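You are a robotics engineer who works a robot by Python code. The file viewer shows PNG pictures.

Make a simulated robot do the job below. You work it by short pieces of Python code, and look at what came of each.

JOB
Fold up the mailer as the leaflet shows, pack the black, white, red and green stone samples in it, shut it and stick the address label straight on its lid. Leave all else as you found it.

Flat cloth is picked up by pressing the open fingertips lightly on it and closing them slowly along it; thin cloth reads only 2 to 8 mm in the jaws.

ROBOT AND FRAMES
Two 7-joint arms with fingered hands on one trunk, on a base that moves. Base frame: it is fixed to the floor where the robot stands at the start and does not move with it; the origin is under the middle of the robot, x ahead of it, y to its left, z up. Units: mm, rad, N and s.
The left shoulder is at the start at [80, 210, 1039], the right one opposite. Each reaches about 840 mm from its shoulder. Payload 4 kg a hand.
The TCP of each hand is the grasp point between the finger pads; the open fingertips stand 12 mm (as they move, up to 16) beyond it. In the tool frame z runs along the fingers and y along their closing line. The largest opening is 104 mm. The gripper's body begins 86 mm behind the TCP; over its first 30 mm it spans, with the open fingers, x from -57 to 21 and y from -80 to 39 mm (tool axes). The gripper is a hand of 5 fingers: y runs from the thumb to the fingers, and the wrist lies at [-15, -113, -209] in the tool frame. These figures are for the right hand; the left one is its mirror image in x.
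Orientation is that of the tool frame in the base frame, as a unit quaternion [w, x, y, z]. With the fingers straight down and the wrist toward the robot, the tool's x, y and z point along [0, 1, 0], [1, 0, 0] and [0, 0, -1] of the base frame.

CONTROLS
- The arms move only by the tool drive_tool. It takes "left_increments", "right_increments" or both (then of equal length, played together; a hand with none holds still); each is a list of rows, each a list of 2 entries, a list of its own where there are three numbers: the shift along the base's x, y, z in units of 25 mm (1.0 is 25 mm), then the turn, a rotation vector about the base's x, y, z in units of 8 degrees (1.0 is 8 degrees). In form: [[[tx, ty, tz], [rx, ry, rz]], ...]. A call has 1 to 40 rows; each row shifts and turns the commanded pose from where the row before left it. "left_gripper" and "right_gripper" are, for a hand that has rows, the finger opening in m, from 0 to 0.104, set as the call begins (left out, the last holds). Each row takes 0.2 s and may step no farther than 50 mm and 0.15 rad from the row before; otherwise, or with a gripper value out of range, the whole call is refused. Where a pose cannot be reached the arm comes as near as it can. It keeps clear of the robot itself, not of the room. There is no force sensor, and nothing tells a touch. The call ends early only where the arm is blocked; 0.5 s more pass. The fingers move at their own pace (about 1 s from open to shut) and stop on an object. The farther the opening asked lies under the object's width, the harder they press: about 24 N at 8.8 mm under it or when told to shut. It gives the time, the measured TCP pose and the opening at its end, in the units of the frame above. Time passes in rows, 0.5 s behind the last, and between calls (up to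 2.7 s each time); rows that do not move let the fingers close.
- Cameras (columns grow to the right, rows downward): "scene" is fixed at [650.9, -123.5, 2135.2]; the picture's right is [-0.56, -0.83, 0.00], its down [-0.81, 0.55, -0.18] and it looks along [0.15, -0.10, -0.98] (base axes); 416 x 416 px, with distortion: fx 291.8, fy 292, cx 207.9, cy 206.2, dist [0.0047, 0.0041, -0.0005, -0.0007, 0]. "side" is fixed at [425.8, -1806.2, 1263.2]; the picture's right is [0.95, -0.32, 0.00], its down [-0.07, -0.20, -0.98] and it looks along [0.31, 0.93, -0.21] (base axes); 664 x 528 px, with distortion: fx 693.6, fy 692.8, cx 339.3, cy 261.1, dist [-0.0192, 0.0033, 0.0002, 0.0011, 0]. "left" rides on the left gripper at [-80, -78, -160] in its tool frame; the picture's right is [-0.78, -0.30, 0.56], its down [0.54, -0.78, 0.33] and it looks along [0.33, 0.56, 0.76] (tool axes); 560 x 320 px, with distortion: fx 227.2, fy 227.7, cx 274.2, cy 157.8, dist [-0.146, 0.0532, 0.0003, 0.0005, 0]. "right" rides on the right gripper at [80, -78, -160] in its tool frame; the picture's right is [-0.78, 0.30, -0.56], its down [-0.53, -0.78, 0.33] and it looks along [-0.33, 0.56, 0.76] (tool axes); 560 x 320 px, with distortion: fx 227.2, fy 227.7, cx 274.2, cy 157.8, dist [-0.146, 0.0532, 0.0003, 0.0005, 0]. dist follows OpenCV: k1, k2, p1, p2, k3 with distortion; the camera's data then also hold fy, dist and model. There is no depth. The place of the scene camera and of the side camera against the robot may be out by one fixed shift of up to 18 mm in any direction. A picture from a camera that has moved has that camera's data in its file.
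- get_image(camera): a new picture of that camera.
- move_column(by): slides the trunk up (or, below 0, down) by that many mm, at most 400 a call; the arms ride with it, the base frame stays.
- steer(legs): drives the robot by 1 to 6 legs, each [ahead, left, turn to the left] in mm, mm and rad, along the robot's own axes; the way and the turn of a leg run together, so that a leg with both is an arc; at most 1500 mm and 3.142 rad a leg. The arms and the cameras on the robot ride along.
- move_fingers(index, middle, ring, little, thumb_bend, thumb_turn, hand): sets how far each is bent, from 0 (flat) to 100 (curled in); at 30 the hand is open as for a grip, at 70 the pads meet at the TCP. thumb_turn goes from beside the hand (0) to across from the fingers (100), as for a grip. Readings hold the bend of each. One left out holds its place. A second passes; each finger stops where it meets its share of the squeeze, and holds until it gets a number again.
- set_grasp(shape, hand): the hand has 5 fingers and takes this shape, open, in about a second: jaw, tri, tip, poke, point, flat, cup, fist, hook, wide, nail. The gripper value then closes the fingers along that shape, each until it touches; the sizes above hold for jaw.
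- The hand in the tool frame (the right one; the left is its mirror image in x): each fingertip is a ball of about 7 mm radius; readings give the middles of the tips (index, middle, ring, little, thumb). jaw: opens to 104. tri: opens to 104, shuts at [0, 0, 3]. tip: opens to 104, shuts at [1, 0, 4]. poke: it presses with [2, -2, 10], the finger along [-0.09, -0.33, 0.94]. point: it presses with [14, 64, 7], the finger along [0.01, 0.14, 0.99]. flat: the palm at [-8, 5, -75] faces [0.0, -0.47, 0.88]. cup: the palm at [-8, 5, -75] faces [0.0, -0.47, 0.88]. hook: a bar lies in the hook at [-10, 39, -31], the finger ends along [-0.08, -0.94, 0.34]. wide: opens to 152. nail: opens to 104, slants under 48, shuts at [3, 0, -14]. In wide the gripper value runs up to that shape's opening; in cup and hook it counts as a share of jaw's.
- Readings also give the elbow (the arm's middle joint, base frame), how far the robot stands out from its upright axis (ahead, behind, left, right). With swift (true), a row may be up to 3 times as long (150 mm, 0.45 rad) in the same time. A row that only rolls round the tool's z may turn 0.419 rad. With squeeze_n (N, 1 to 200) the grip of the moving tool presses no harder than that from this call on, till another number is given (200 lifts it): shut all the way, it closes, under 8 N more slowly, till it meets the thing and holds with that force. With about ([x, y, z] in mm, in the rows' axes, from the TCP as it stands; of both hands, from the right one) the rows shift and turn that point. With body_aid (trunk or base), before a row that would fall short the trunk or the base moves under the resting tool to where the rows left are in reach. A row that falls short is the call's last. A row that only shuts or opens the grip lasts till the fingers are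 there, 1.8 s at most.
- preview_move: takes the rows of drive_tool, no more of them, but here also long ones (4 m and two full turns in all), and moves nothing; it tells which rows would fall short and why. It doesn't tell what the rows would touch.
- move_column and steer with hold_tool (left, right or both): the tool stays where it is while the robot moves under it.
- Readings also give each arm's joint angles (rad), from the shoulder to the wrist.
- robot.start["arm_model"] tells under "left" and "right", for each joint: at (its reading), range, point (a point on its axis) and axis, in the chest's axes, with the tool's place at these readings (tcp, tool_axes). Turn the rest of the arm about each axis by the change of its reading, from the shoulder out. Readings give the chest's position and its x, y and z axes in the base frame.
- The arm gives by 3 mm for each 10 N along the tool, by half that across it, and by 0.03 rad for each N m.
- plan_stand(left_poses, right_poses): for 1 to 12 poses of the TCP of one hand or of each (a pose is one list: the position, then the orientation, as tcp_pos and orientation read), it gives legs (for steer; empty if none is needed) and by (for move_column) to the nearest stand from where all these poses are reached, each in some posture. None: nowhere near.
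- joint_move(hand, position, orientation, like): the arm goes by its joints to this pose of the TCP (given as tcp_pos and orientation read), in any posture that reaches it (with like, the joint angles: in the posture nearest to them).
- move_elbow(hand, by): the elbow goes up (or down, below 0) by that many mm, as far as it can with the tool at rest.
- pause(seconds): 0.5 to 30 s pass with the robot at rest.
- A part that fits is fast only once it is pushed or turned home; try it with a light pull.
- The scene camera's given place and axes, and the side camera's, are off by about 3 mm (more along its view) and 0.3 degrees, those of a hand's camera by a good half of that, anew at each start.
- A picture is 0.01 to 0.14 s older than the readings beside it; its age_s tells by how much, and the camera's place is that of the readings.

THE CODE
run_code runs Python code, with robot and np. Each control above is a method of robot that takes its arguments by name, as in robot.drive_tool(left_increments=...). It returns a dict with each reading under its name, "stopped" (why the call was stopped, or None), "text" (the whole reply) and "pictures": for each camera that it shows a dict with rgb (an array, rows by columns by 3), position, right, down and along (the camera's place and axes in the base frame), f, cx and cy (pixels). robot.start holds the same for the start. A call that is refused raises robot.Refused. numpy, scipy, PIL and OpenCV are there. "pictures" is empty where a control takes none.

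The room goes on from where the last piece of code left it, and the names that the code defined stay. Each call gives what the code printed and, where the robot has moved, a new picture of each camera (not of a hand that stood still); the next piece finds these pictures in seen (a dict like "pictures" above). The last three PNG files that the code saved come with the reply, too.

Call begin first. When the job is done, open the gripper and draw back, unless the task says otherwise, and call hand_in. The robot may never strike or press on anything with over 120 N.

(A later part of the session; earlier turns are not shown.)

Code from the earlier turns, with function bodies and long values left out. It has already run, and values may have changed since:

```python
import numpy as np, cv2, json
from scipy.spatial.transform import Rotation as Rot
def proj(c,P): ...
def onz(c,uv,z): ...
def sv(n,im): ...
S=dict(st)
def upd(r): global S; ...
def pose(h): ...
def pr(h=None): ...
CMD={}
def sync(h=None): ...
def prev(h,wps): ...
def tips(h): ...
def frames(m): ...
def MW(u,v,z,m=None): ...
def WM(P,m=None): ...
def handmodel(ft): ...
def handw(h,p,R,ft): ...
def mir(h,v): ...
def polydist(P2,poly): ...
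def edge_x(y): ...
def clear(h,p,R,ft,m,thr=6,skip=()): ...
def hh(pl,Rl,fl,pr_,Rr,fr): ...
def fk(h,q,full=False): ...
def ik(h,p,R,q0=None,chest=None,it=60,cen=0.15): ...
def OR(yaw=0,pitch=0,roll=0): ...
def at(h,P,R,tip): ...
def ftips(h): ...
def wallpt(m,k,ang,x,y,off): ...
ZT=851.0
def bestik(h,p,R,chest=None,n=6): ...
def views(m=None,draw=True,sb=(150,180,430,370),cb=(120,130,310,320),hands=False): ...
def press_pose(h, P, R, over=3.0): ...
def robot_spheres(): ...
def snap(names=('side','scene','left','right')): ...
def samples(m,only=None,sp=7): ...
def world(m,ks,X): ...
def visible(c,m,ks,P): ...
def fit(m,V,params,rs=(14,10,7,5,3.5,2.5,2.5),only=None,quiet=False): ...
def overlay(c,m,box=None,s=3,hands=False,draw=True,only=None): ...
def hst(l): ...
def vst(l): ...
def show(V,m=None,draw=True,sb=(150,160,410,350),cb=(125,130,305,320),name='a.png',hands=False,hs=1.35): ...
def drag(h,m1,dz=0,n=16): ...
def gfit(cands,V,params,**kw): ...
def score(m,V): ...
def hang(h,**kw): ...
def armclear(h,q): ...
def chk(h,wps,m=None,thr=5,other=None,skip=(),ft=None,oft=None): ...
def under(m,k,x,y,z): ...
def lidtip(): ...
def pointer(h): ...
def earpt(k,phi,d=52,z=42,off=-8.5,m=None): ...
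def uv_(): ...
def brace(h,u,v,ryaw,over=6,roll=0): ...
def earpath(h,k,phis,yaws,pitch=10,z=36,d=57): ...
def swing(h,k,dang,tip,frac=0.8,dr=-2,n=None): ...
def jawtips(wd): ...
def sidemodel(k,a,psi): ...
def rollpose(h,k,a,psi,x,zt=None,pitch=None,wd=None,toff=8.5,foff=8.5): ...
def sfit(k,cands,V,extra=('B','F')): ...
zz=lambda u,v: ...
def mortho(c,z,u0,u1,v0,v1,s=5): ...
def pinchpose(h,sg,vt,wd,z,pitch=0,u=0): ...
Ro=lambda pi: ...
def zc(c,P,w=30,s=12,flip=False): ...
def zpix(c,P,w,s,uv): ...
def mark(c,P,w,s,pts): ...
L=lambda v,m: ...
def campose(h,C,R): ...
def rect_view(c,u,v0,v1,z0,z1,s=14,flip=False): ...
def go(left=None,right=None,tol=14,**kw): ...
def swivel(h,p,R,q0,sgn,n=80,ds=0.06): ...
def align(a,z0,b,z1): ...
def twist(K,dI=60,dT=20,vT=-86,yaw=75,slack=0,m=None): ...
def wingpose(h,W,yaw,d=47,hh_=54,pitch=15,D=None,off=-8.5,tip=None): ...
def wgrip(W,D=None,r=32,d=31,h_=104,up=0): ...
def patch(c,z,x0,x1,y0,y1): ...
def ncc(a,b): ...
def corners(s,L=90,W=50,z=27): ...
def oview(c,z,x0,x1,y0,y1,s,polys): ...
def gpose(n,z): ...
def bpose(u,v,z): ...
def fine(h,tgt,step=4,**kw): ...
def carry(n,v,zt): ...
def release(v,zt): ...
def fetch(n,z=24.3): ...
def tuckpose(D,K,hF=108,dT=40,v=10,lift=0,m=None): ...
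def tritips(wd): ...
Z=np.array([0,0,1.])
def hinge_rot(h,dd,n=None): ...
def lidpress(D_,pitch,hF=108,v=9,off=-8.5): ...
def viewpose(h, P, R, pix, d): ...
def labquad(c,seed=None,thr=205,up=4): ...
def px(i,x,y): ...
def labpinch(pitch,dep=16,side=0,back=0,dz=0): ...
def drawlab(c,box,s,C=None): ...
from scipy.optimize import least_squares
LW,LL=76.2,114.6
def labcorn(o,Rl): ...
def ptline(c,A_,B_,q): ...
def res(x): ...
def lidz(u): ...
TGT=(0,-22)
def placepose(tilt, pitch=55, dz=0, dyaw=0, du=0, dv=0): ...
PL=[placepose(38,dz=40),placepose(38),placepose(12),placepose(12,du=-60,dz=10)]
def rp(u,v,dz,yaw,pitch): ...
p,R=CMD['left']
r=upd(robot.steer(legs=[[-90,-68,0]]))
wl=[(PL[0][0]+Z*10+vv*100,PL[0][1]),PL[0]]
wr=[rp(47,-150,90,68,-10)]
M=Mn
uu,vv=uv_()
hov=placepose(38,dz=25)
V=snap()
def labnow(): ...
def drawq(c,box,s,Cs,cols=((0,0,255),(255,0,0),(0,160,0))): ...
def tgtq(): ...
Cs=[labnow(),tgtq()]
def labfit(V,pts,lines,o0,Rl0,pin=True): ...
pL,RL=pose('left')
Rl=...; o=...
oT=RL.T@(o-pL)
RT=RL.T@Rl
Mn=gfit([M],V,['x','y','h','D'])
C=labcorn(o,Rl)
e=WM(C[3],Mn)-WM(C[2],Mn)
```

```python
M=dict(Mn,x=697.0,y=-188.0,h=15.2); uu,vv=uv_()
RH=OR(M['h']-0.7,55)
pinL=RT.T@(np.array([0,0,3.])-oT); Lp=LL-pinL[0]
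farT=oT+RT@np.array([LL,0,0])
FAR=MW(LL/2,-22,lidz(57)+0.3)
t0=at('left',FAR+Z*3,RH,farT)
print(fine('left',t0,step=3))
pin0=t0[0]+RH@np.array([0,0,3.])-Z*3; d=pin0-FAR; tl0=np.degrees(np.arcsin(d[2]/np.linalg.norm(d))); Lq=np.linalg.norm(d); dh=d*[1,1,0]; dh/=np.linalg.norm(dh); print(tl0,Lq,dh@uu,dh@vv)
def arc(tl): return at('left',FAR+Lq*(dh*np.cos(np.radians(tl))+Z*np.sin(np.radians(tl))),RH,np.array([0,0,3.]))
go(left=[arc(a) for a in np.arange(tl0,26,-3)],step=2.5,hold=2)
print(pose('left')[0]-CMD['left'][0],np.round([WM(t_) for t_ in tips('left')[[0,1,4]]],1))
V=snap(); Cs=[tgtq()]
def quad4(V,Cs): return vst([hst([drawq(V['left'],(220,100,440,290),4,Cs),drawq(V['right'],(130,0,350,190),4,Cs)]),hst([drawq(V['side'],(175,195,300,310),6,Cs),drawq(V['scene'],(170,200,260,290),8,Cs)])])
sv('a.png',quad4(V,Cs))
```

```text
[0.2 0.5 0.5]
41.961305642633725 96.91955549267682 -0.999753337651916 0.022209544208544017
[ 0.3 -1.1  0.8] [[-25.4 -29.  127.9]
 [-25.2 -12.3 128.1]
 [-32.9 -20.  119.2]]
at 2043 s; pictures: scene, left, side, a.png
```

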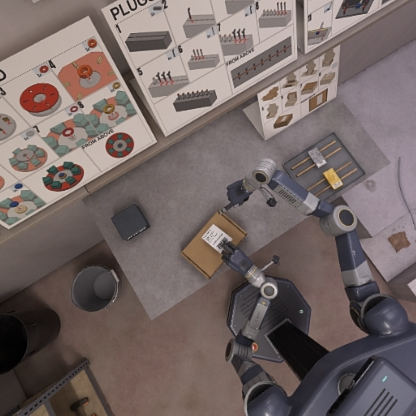

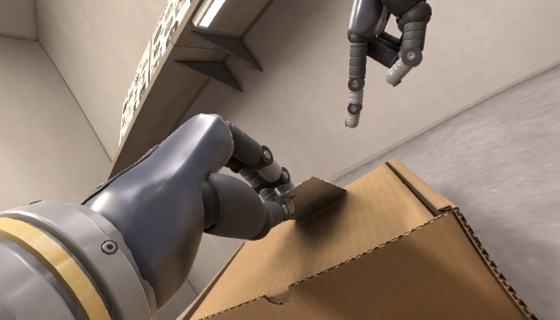

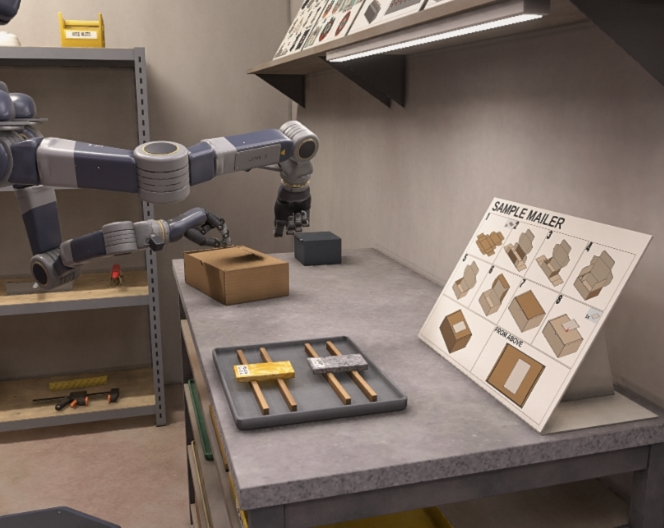

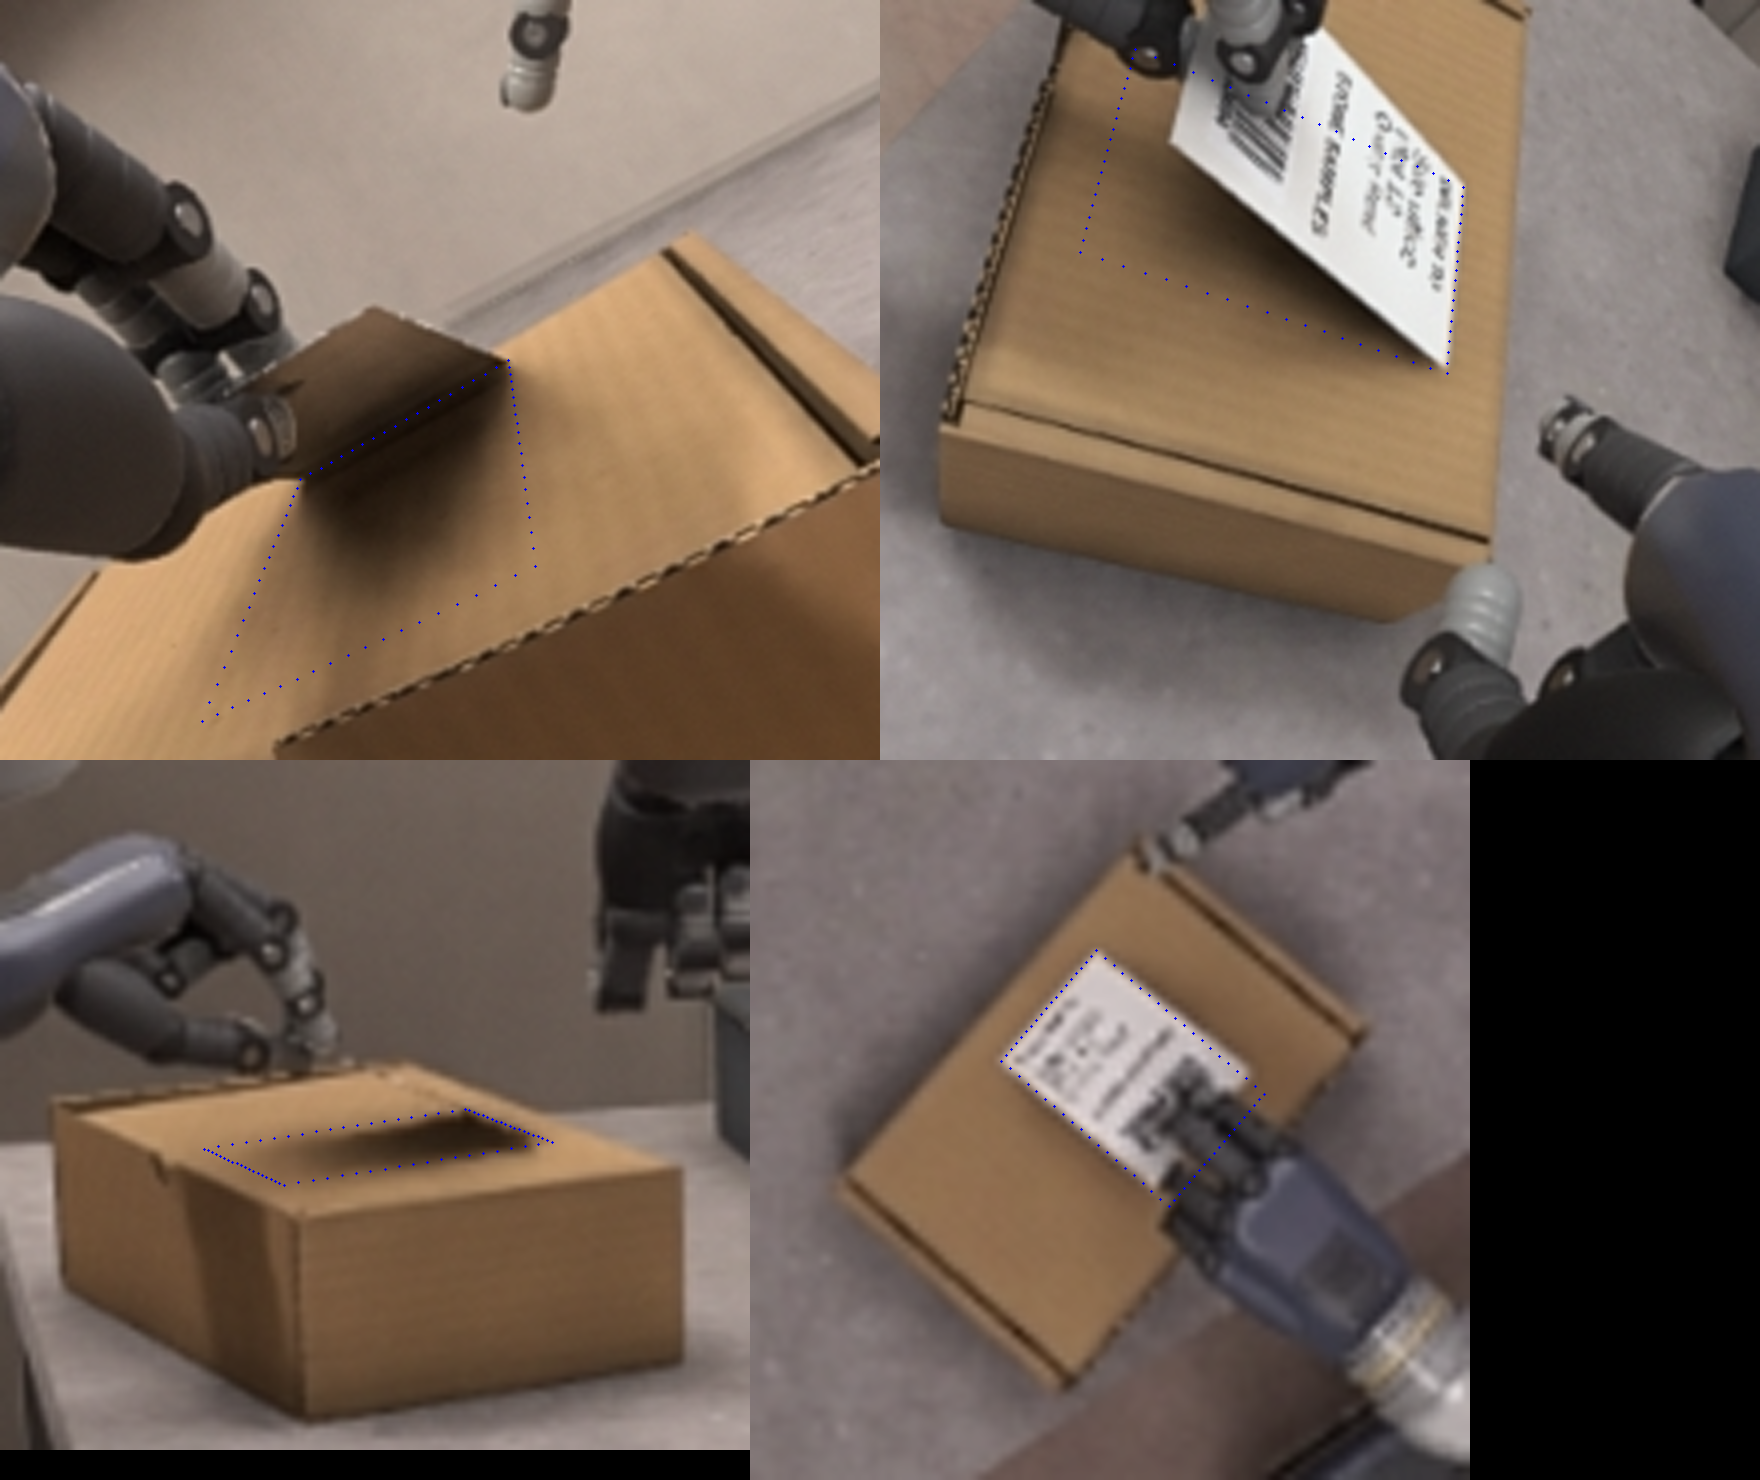

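```python
go(left=[arc(a) for a in (24,21,18,15,13,11.5)],step=2.5,hold=2)
print(pose('left')[0]-CMD['left'][0],np.round([WM(t_) for t_ in tips('left')[[0,1,4]]],1))
IR=ftips('right')[0].copy(); print(IR)
go(right=[rp(49,-40,35,68,-12)],step=12)
print(fine('right',rp(48,-22,12,68,-12),step=5), np.round(WM(tips('right')[0]),1))
V=snap(); sv('a.png',quad4(V,Cs))
```

```text
left err [ 0.8 -0.3  1.7] 0.4
[ 0.8 -0.3  1.7] [[-33.3 -28.2 104.1]
 [-33.1 -11.5 104.3]
 [-41.3 -20.4  93.8]]
[ 10.8  94.9 -21.4]
right err [0.1 1.2 1.4] 0.2
[0.9 0.6 0.8] [ 48.7 -21.5  98.4]
at 2051 s; pictures: scene, right, left, side, a.png
```

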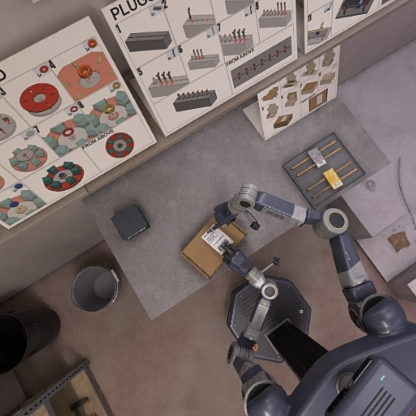

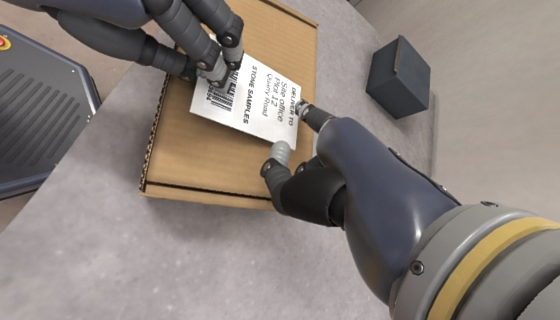

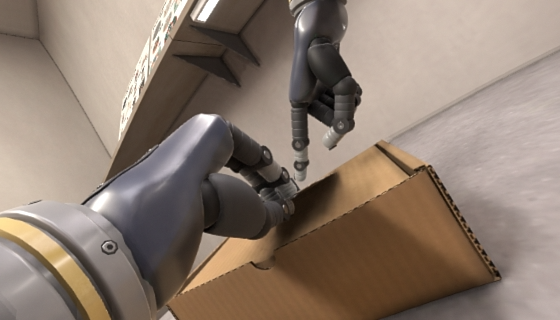

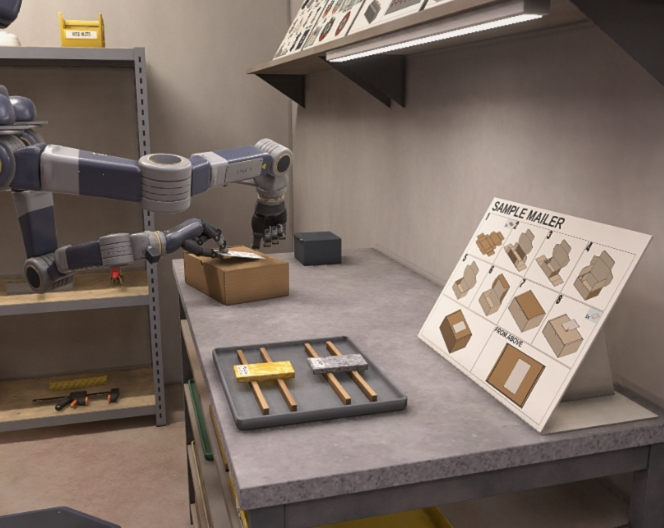

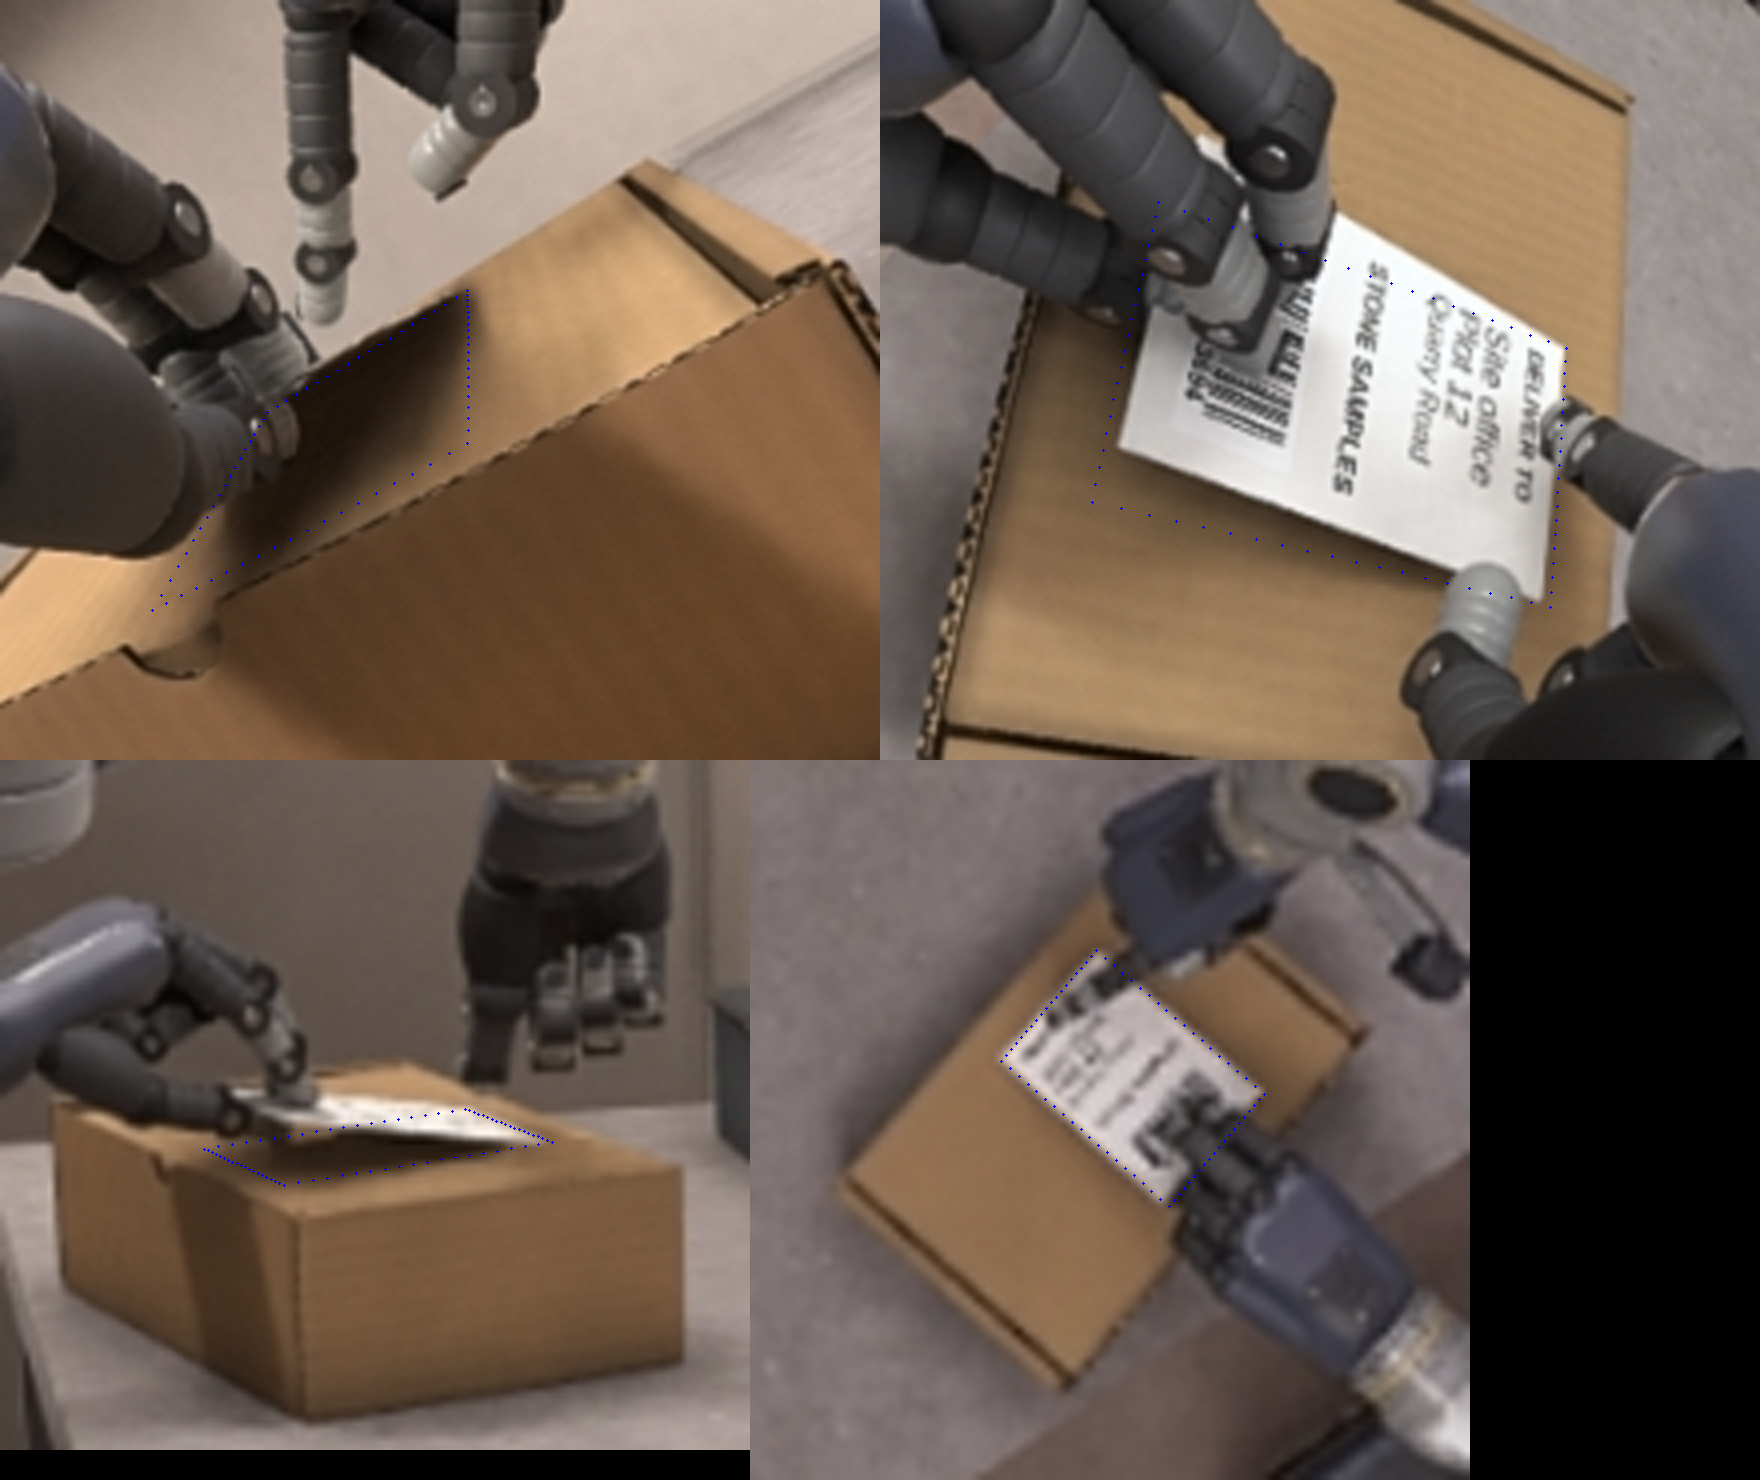

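```python
pL,RL=pose('left')
o2,Rl2=labfit(V,[('right',0,(209.8,33.8)),('right',1,(189.3,111.8)),('right',2,(294.8,150)),('right',3,(301,86.5))],[],MW(-55,-22,100),Rot.from_euler('ZY',[15.2,12],degrees=True).as_matrix())
C=labcorn(o2,Rl2); Wc=np.array([WM(c_) for c_ in C]); print(np.round(Wc,1)); e=Wc[3]-Wc[2]; print('yaw',np.degrees(np.arctan2(-e[0],e[1])))
go(right=[rp(48,-22,-2.5,68,-12)],step=2,hold=3)
print(np.round(WM(tips('right')[0]),1),pose('right')[0]-CMD['right'][0],S['right_bend'])
V=snap(); sv('a.png',quad4(V,Cs))
```

```text
[ 0.7  4.3 -1.6] [ 0.8 -0.8 -1.3] [-0.2 -0.8  0.2  0.2  0.4  0.3 -0.1  0.3  1.4]
[[-53.7  20.3  98.7]
 [-55.6 -55.8  98. ]
 [ 56.8 -58.5  75.7]
 [ 58.7  17.7  76.4]]
yaw -1.4400990315195805
right err [0.9 1.3 0.4] 0.2
[ 49.8 -16.7  87.7] [0.9 1.3 0.4] [0.0, 100.0, 100.0, 100.0, 99.0, 87.0]
at 2053 s; pictures: scene, right, side, a.png
```

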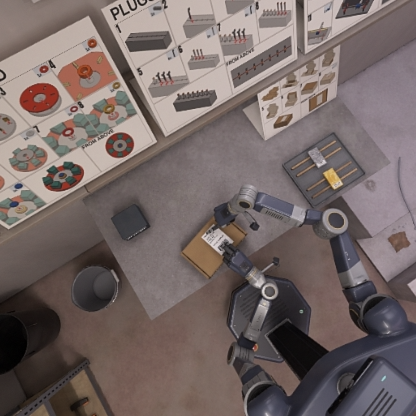

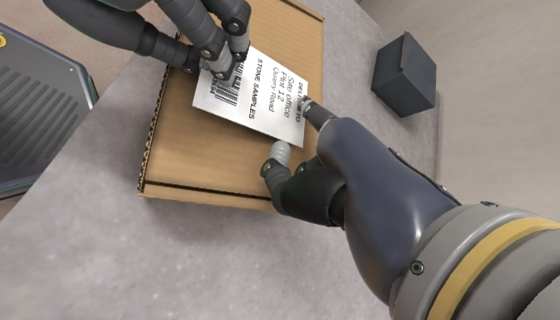

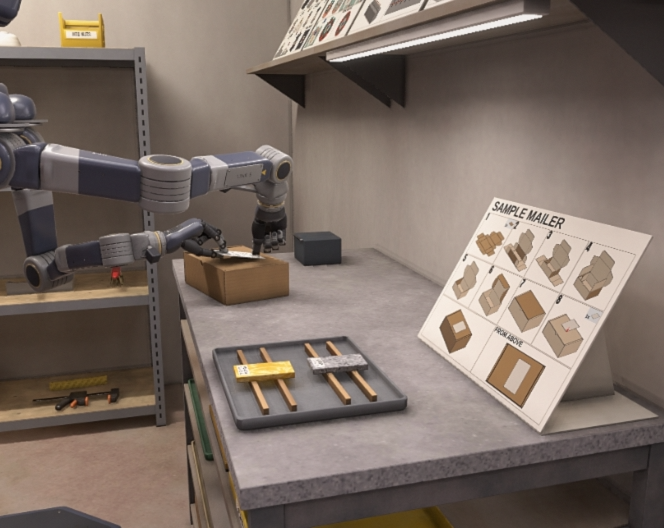

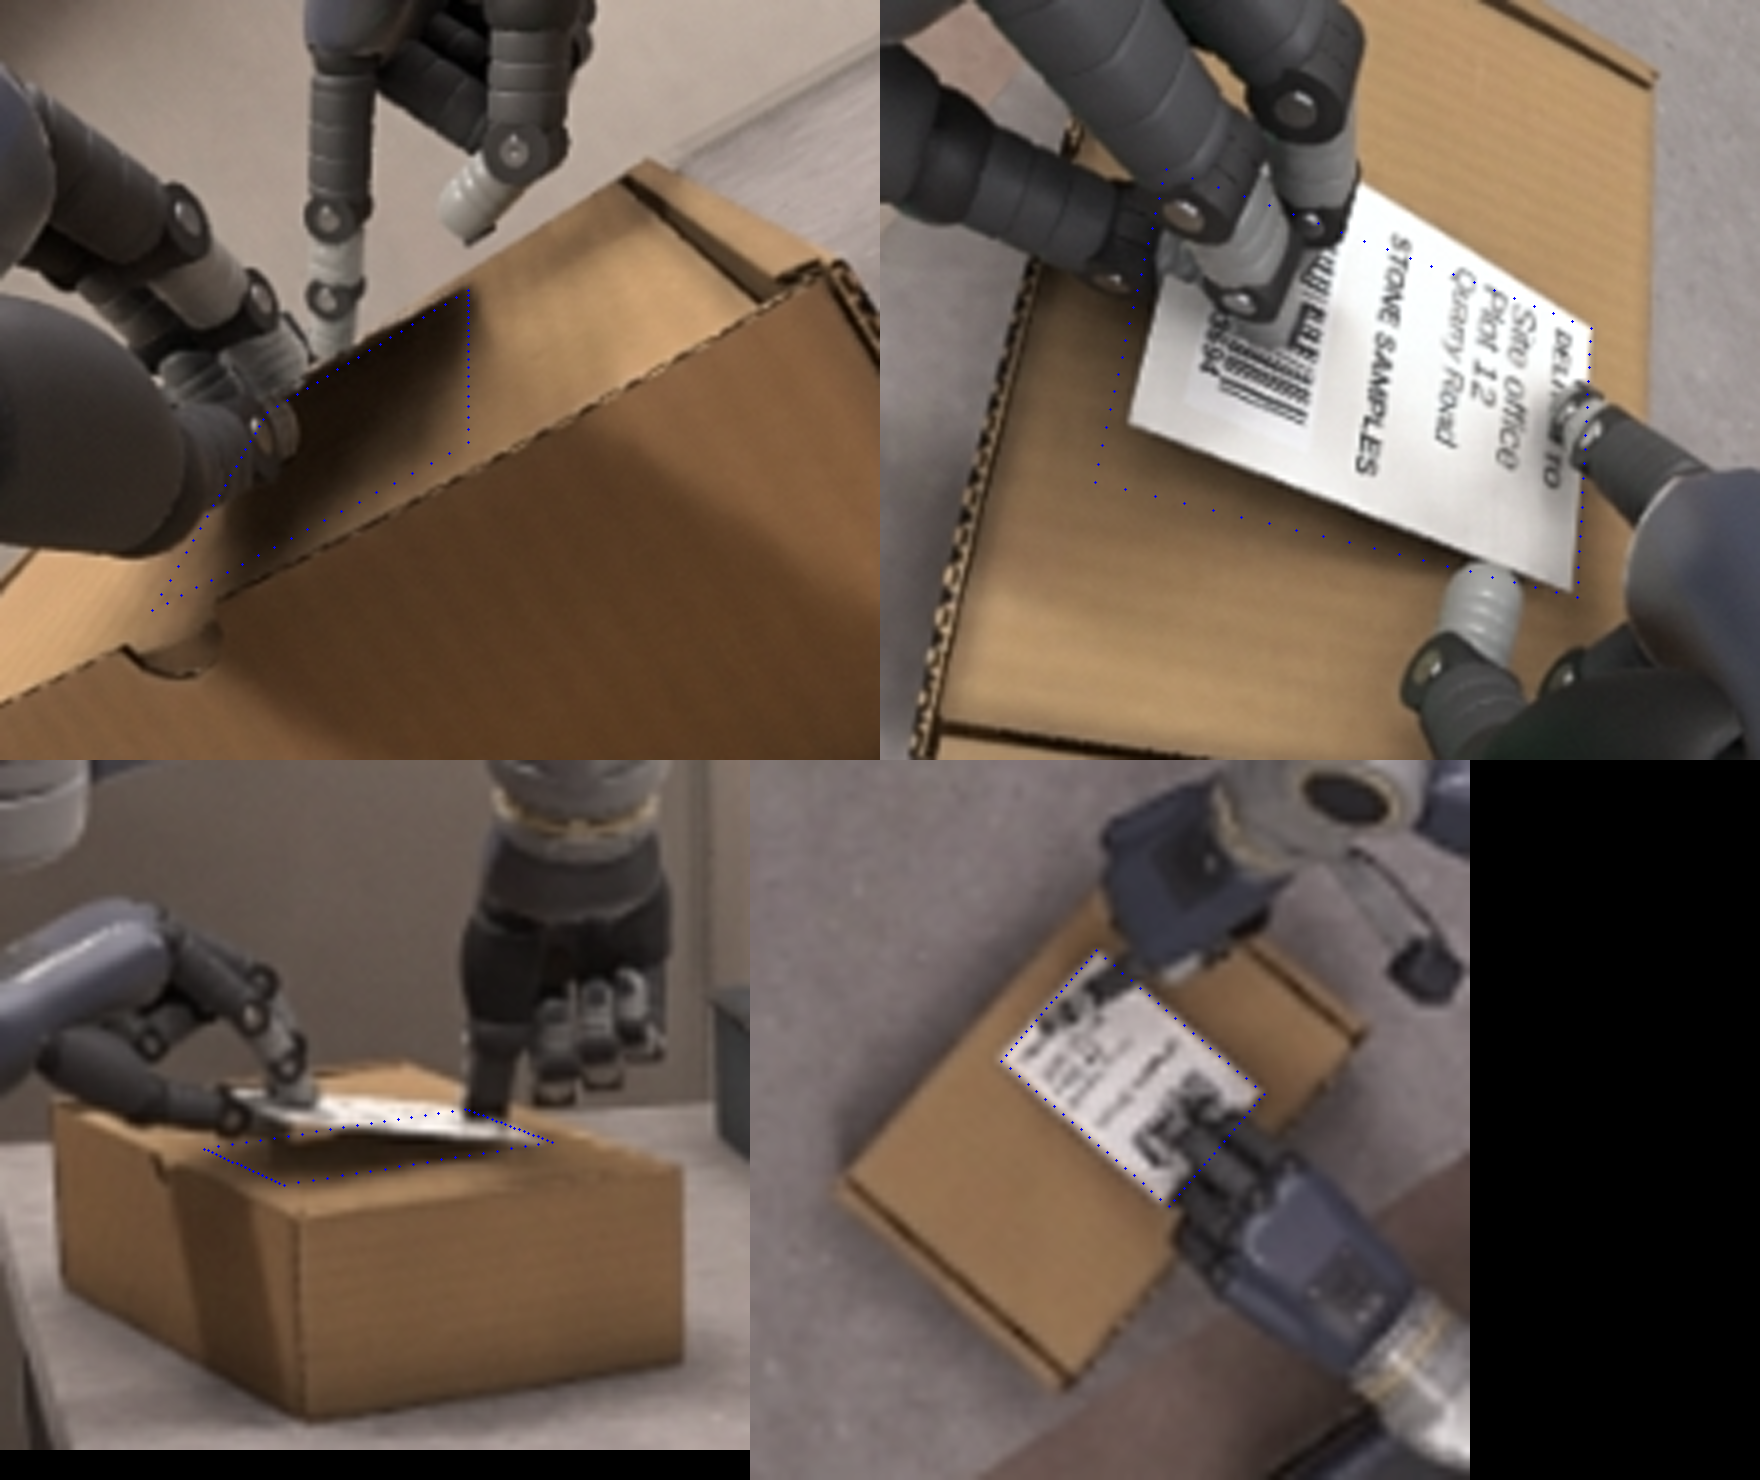

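```python
c=V['right']
def P_(x,y): return np.array([130+(x-880)/4-.5,y/4-.5])
def on(c,q,z): return WM(np.ravel(onz(c,q,ZT+z)))
A_=on(c,P_(1570,592),78.5);B_=on(c,P_(1592,327),78.5); e=B_-A_; print('label far',np.round(A_,1),np.round(B_,1),np.degrees(np.arctan2(-e[0],e[1])))
N_=on(c,P_(1128,424),100.5); e=A_-N_; print('label right side',np.round(N_,1),np.degrees(np.arctan2(e[1],e[0])),np.linalg.norm(e))
sv('a.png',hst([mortho(c,78.5,-100,100,-135,135,4) ,mortho(V['scene'],80,-100,100,-135,135,4)]))
```

```text
label far [ 55.3 -58.9  78.5] [57.9 17.1 78.5] -1.911065693450458
label right side [-55.4 -56.7 100.5] -1.1517612985272436 112.90130878844094
at 2053 s; pictures: none, as the robot has not moved
```

```python
im=hst([mortho(c,78.5,-100,100,-135,135,4) ,mortho(V['scene'],80,-100,100,-135,135,4)])
print(np.array(im).shape); sv('d.png',im)
Mr=gfit([M],{'right':V['right']},['x','y','h'])
Ml=gfit([M],{'left':V['left']},['x','y','h'])
Ms_=gfit([M],{'scene':V['scene']},['x','y','h'])
```

```text
(800, 2160, 3)
best 0.825 {'x': 694.0, 'y': -187.1, 'h': 14.5}
best 0.845 {'x': 699.8, 'y': -189.7, 'h': 13.3}
best 0.913 {'x': 698.5, 'y': -191.9, 'h': 14.6}
at 2053 s; pictures: none, as the robot has not moved
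```

View /tmp/d.png

```text
The path /tmp/d.png does not exist. Please provide a valid path.
```

```python
import os,time
print(os.getcwd(), [(f,round(time.time()-os.path.getmtime(f),1),os.path.getsize(f)) for f in os.listdir('.') if f.endswith('.png')][:30])
sv('e.png',cv2.resize(np.array(im),None,fx=0.75,fy=0.75,interpolation=cv2.INTER_AREA))
```

```text
/workdir/runs/start0 [('a.png', 23.8, 1051814), ('c.png', 1088.1, 445050), ('d.png', 12.4, 1051814), ('b.png', 457.6, 457951)]
at 2053 s; pictures: e.png
```

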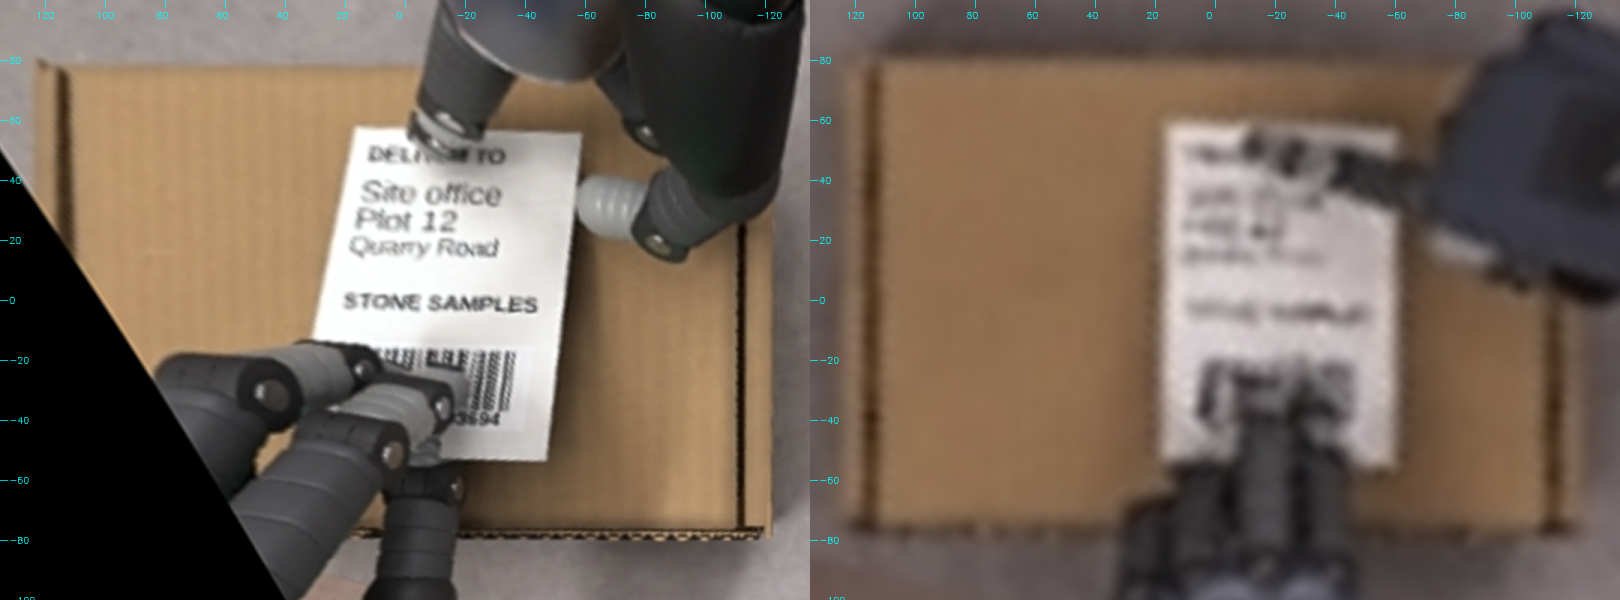

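```python
p,R=CMD['left']; c0=MW(50,-18,80); Q_=Rot.from_euler('z',0.7,degrees=True).as_matrix()
go(left=[(c0+Q_@(p-c0),Q_@R)],step=0.7,hold=1)
upd(robot.move_fingers(hand='left',index=45,middle=45)); upd(robot.pause(seconds=0.6))
print(S['left_bend'],np.round([WM(t_) for t_ in tips('left')[[0,1,4]]],1))
V=snap(); sv('a.png',quad4(V,Cs))
```

```text
[62.0, 63.0, 100.0, 100.0, 72.0, 100.0] [[-27.2 -28.5 110.2]
 [-27.7 -11.5 110.9]
 [-42.3 -19.1  93.5]]
at 2056 s; pictures: scene, left, side, a.png
```

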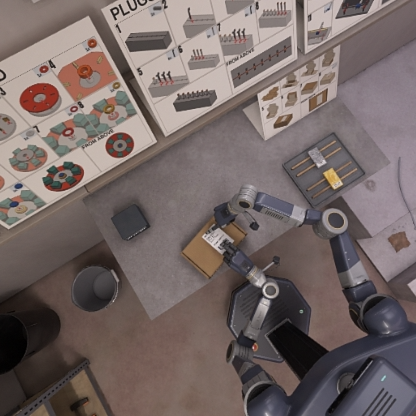

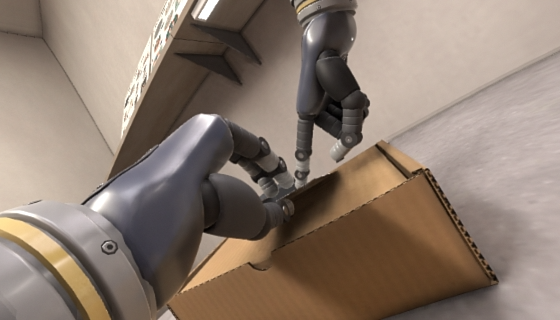

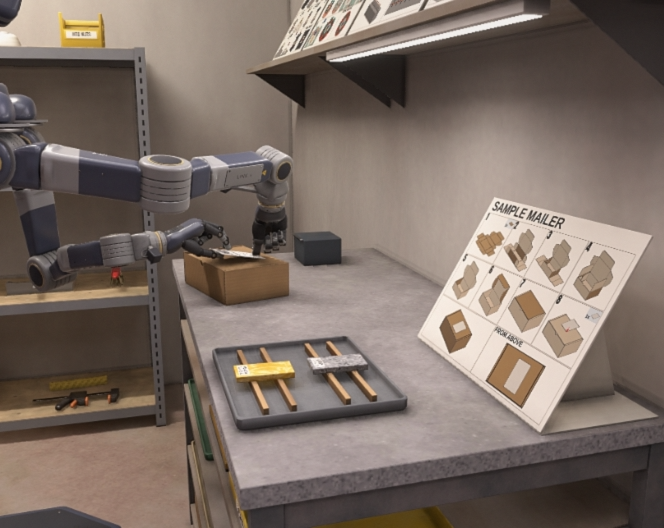

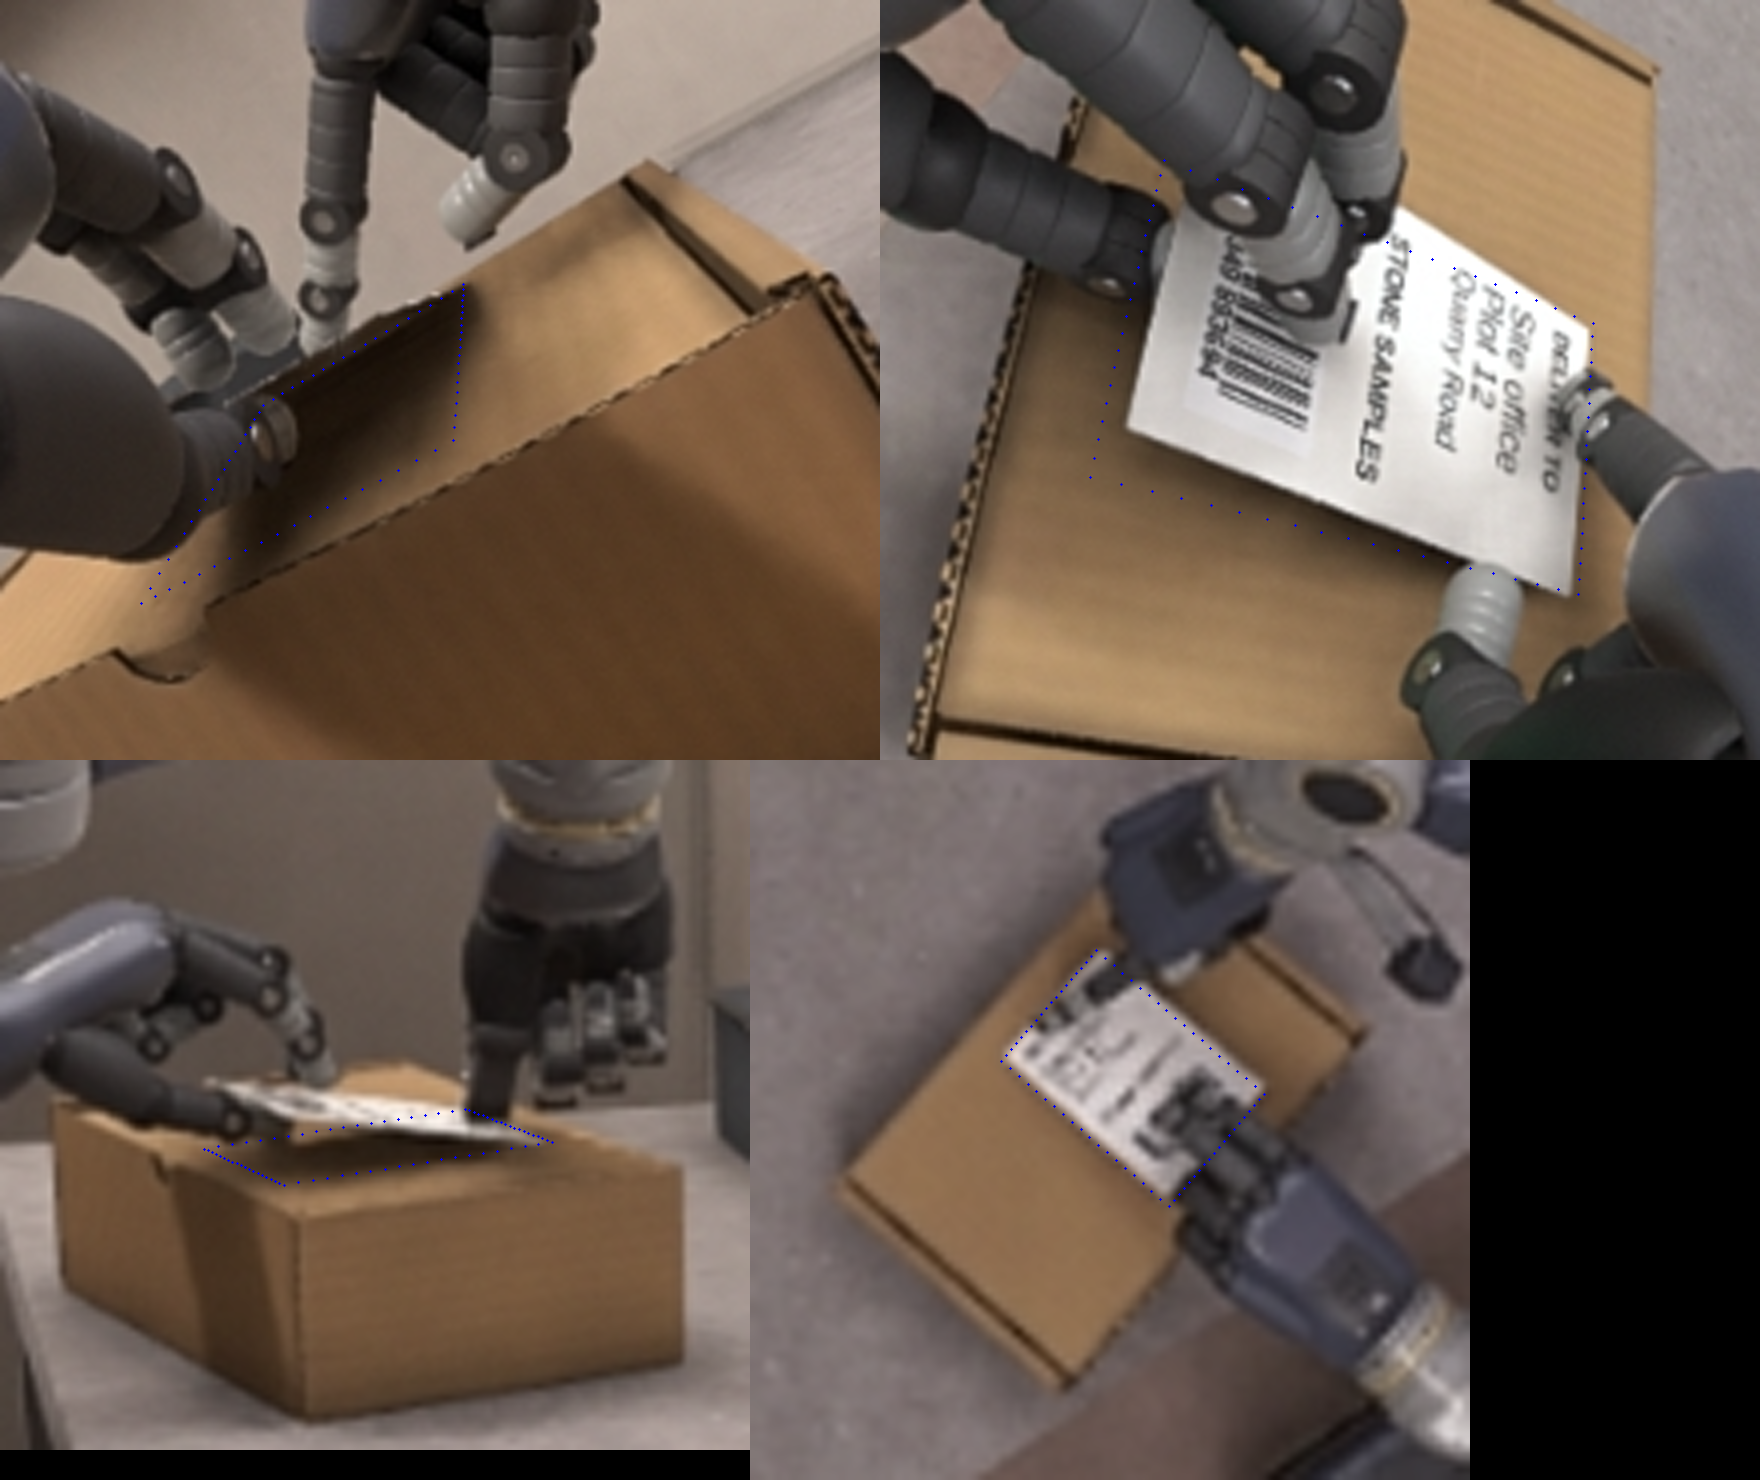

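```python
upd(robot.pause(seconds=1.0))
p,R=CMD['left']; ua=np.array([np.cos(np.radians(14.6)),np.sin(np.radians(14.6)),0])
go(left=[(p-ua*16-Z*1,R),(p-ua*42-Z*1,R)],step=2,hold=2)
print(S['left_bend'],np.round([WM(t_) for t_ in tips('left')[[0,1,4]]],1),np.round(WM(tips('right')[0]),1))
V=snap(); sv('a.png',quad4(V,Cs))
```

```text
left err [2.3 1.1 0.7] 0.1
[42.0, 45.0, 100.0, 100.0, 73.0, 100.0] [[-50.6 -25.9 132.6]
 [-53.1  -8.8 130.9]
 [-81.7 -19.5  93. ]] [ 48.6 -18.3  87. ]
at 2063 s; pictures: scene, right, left, side, a.png
```

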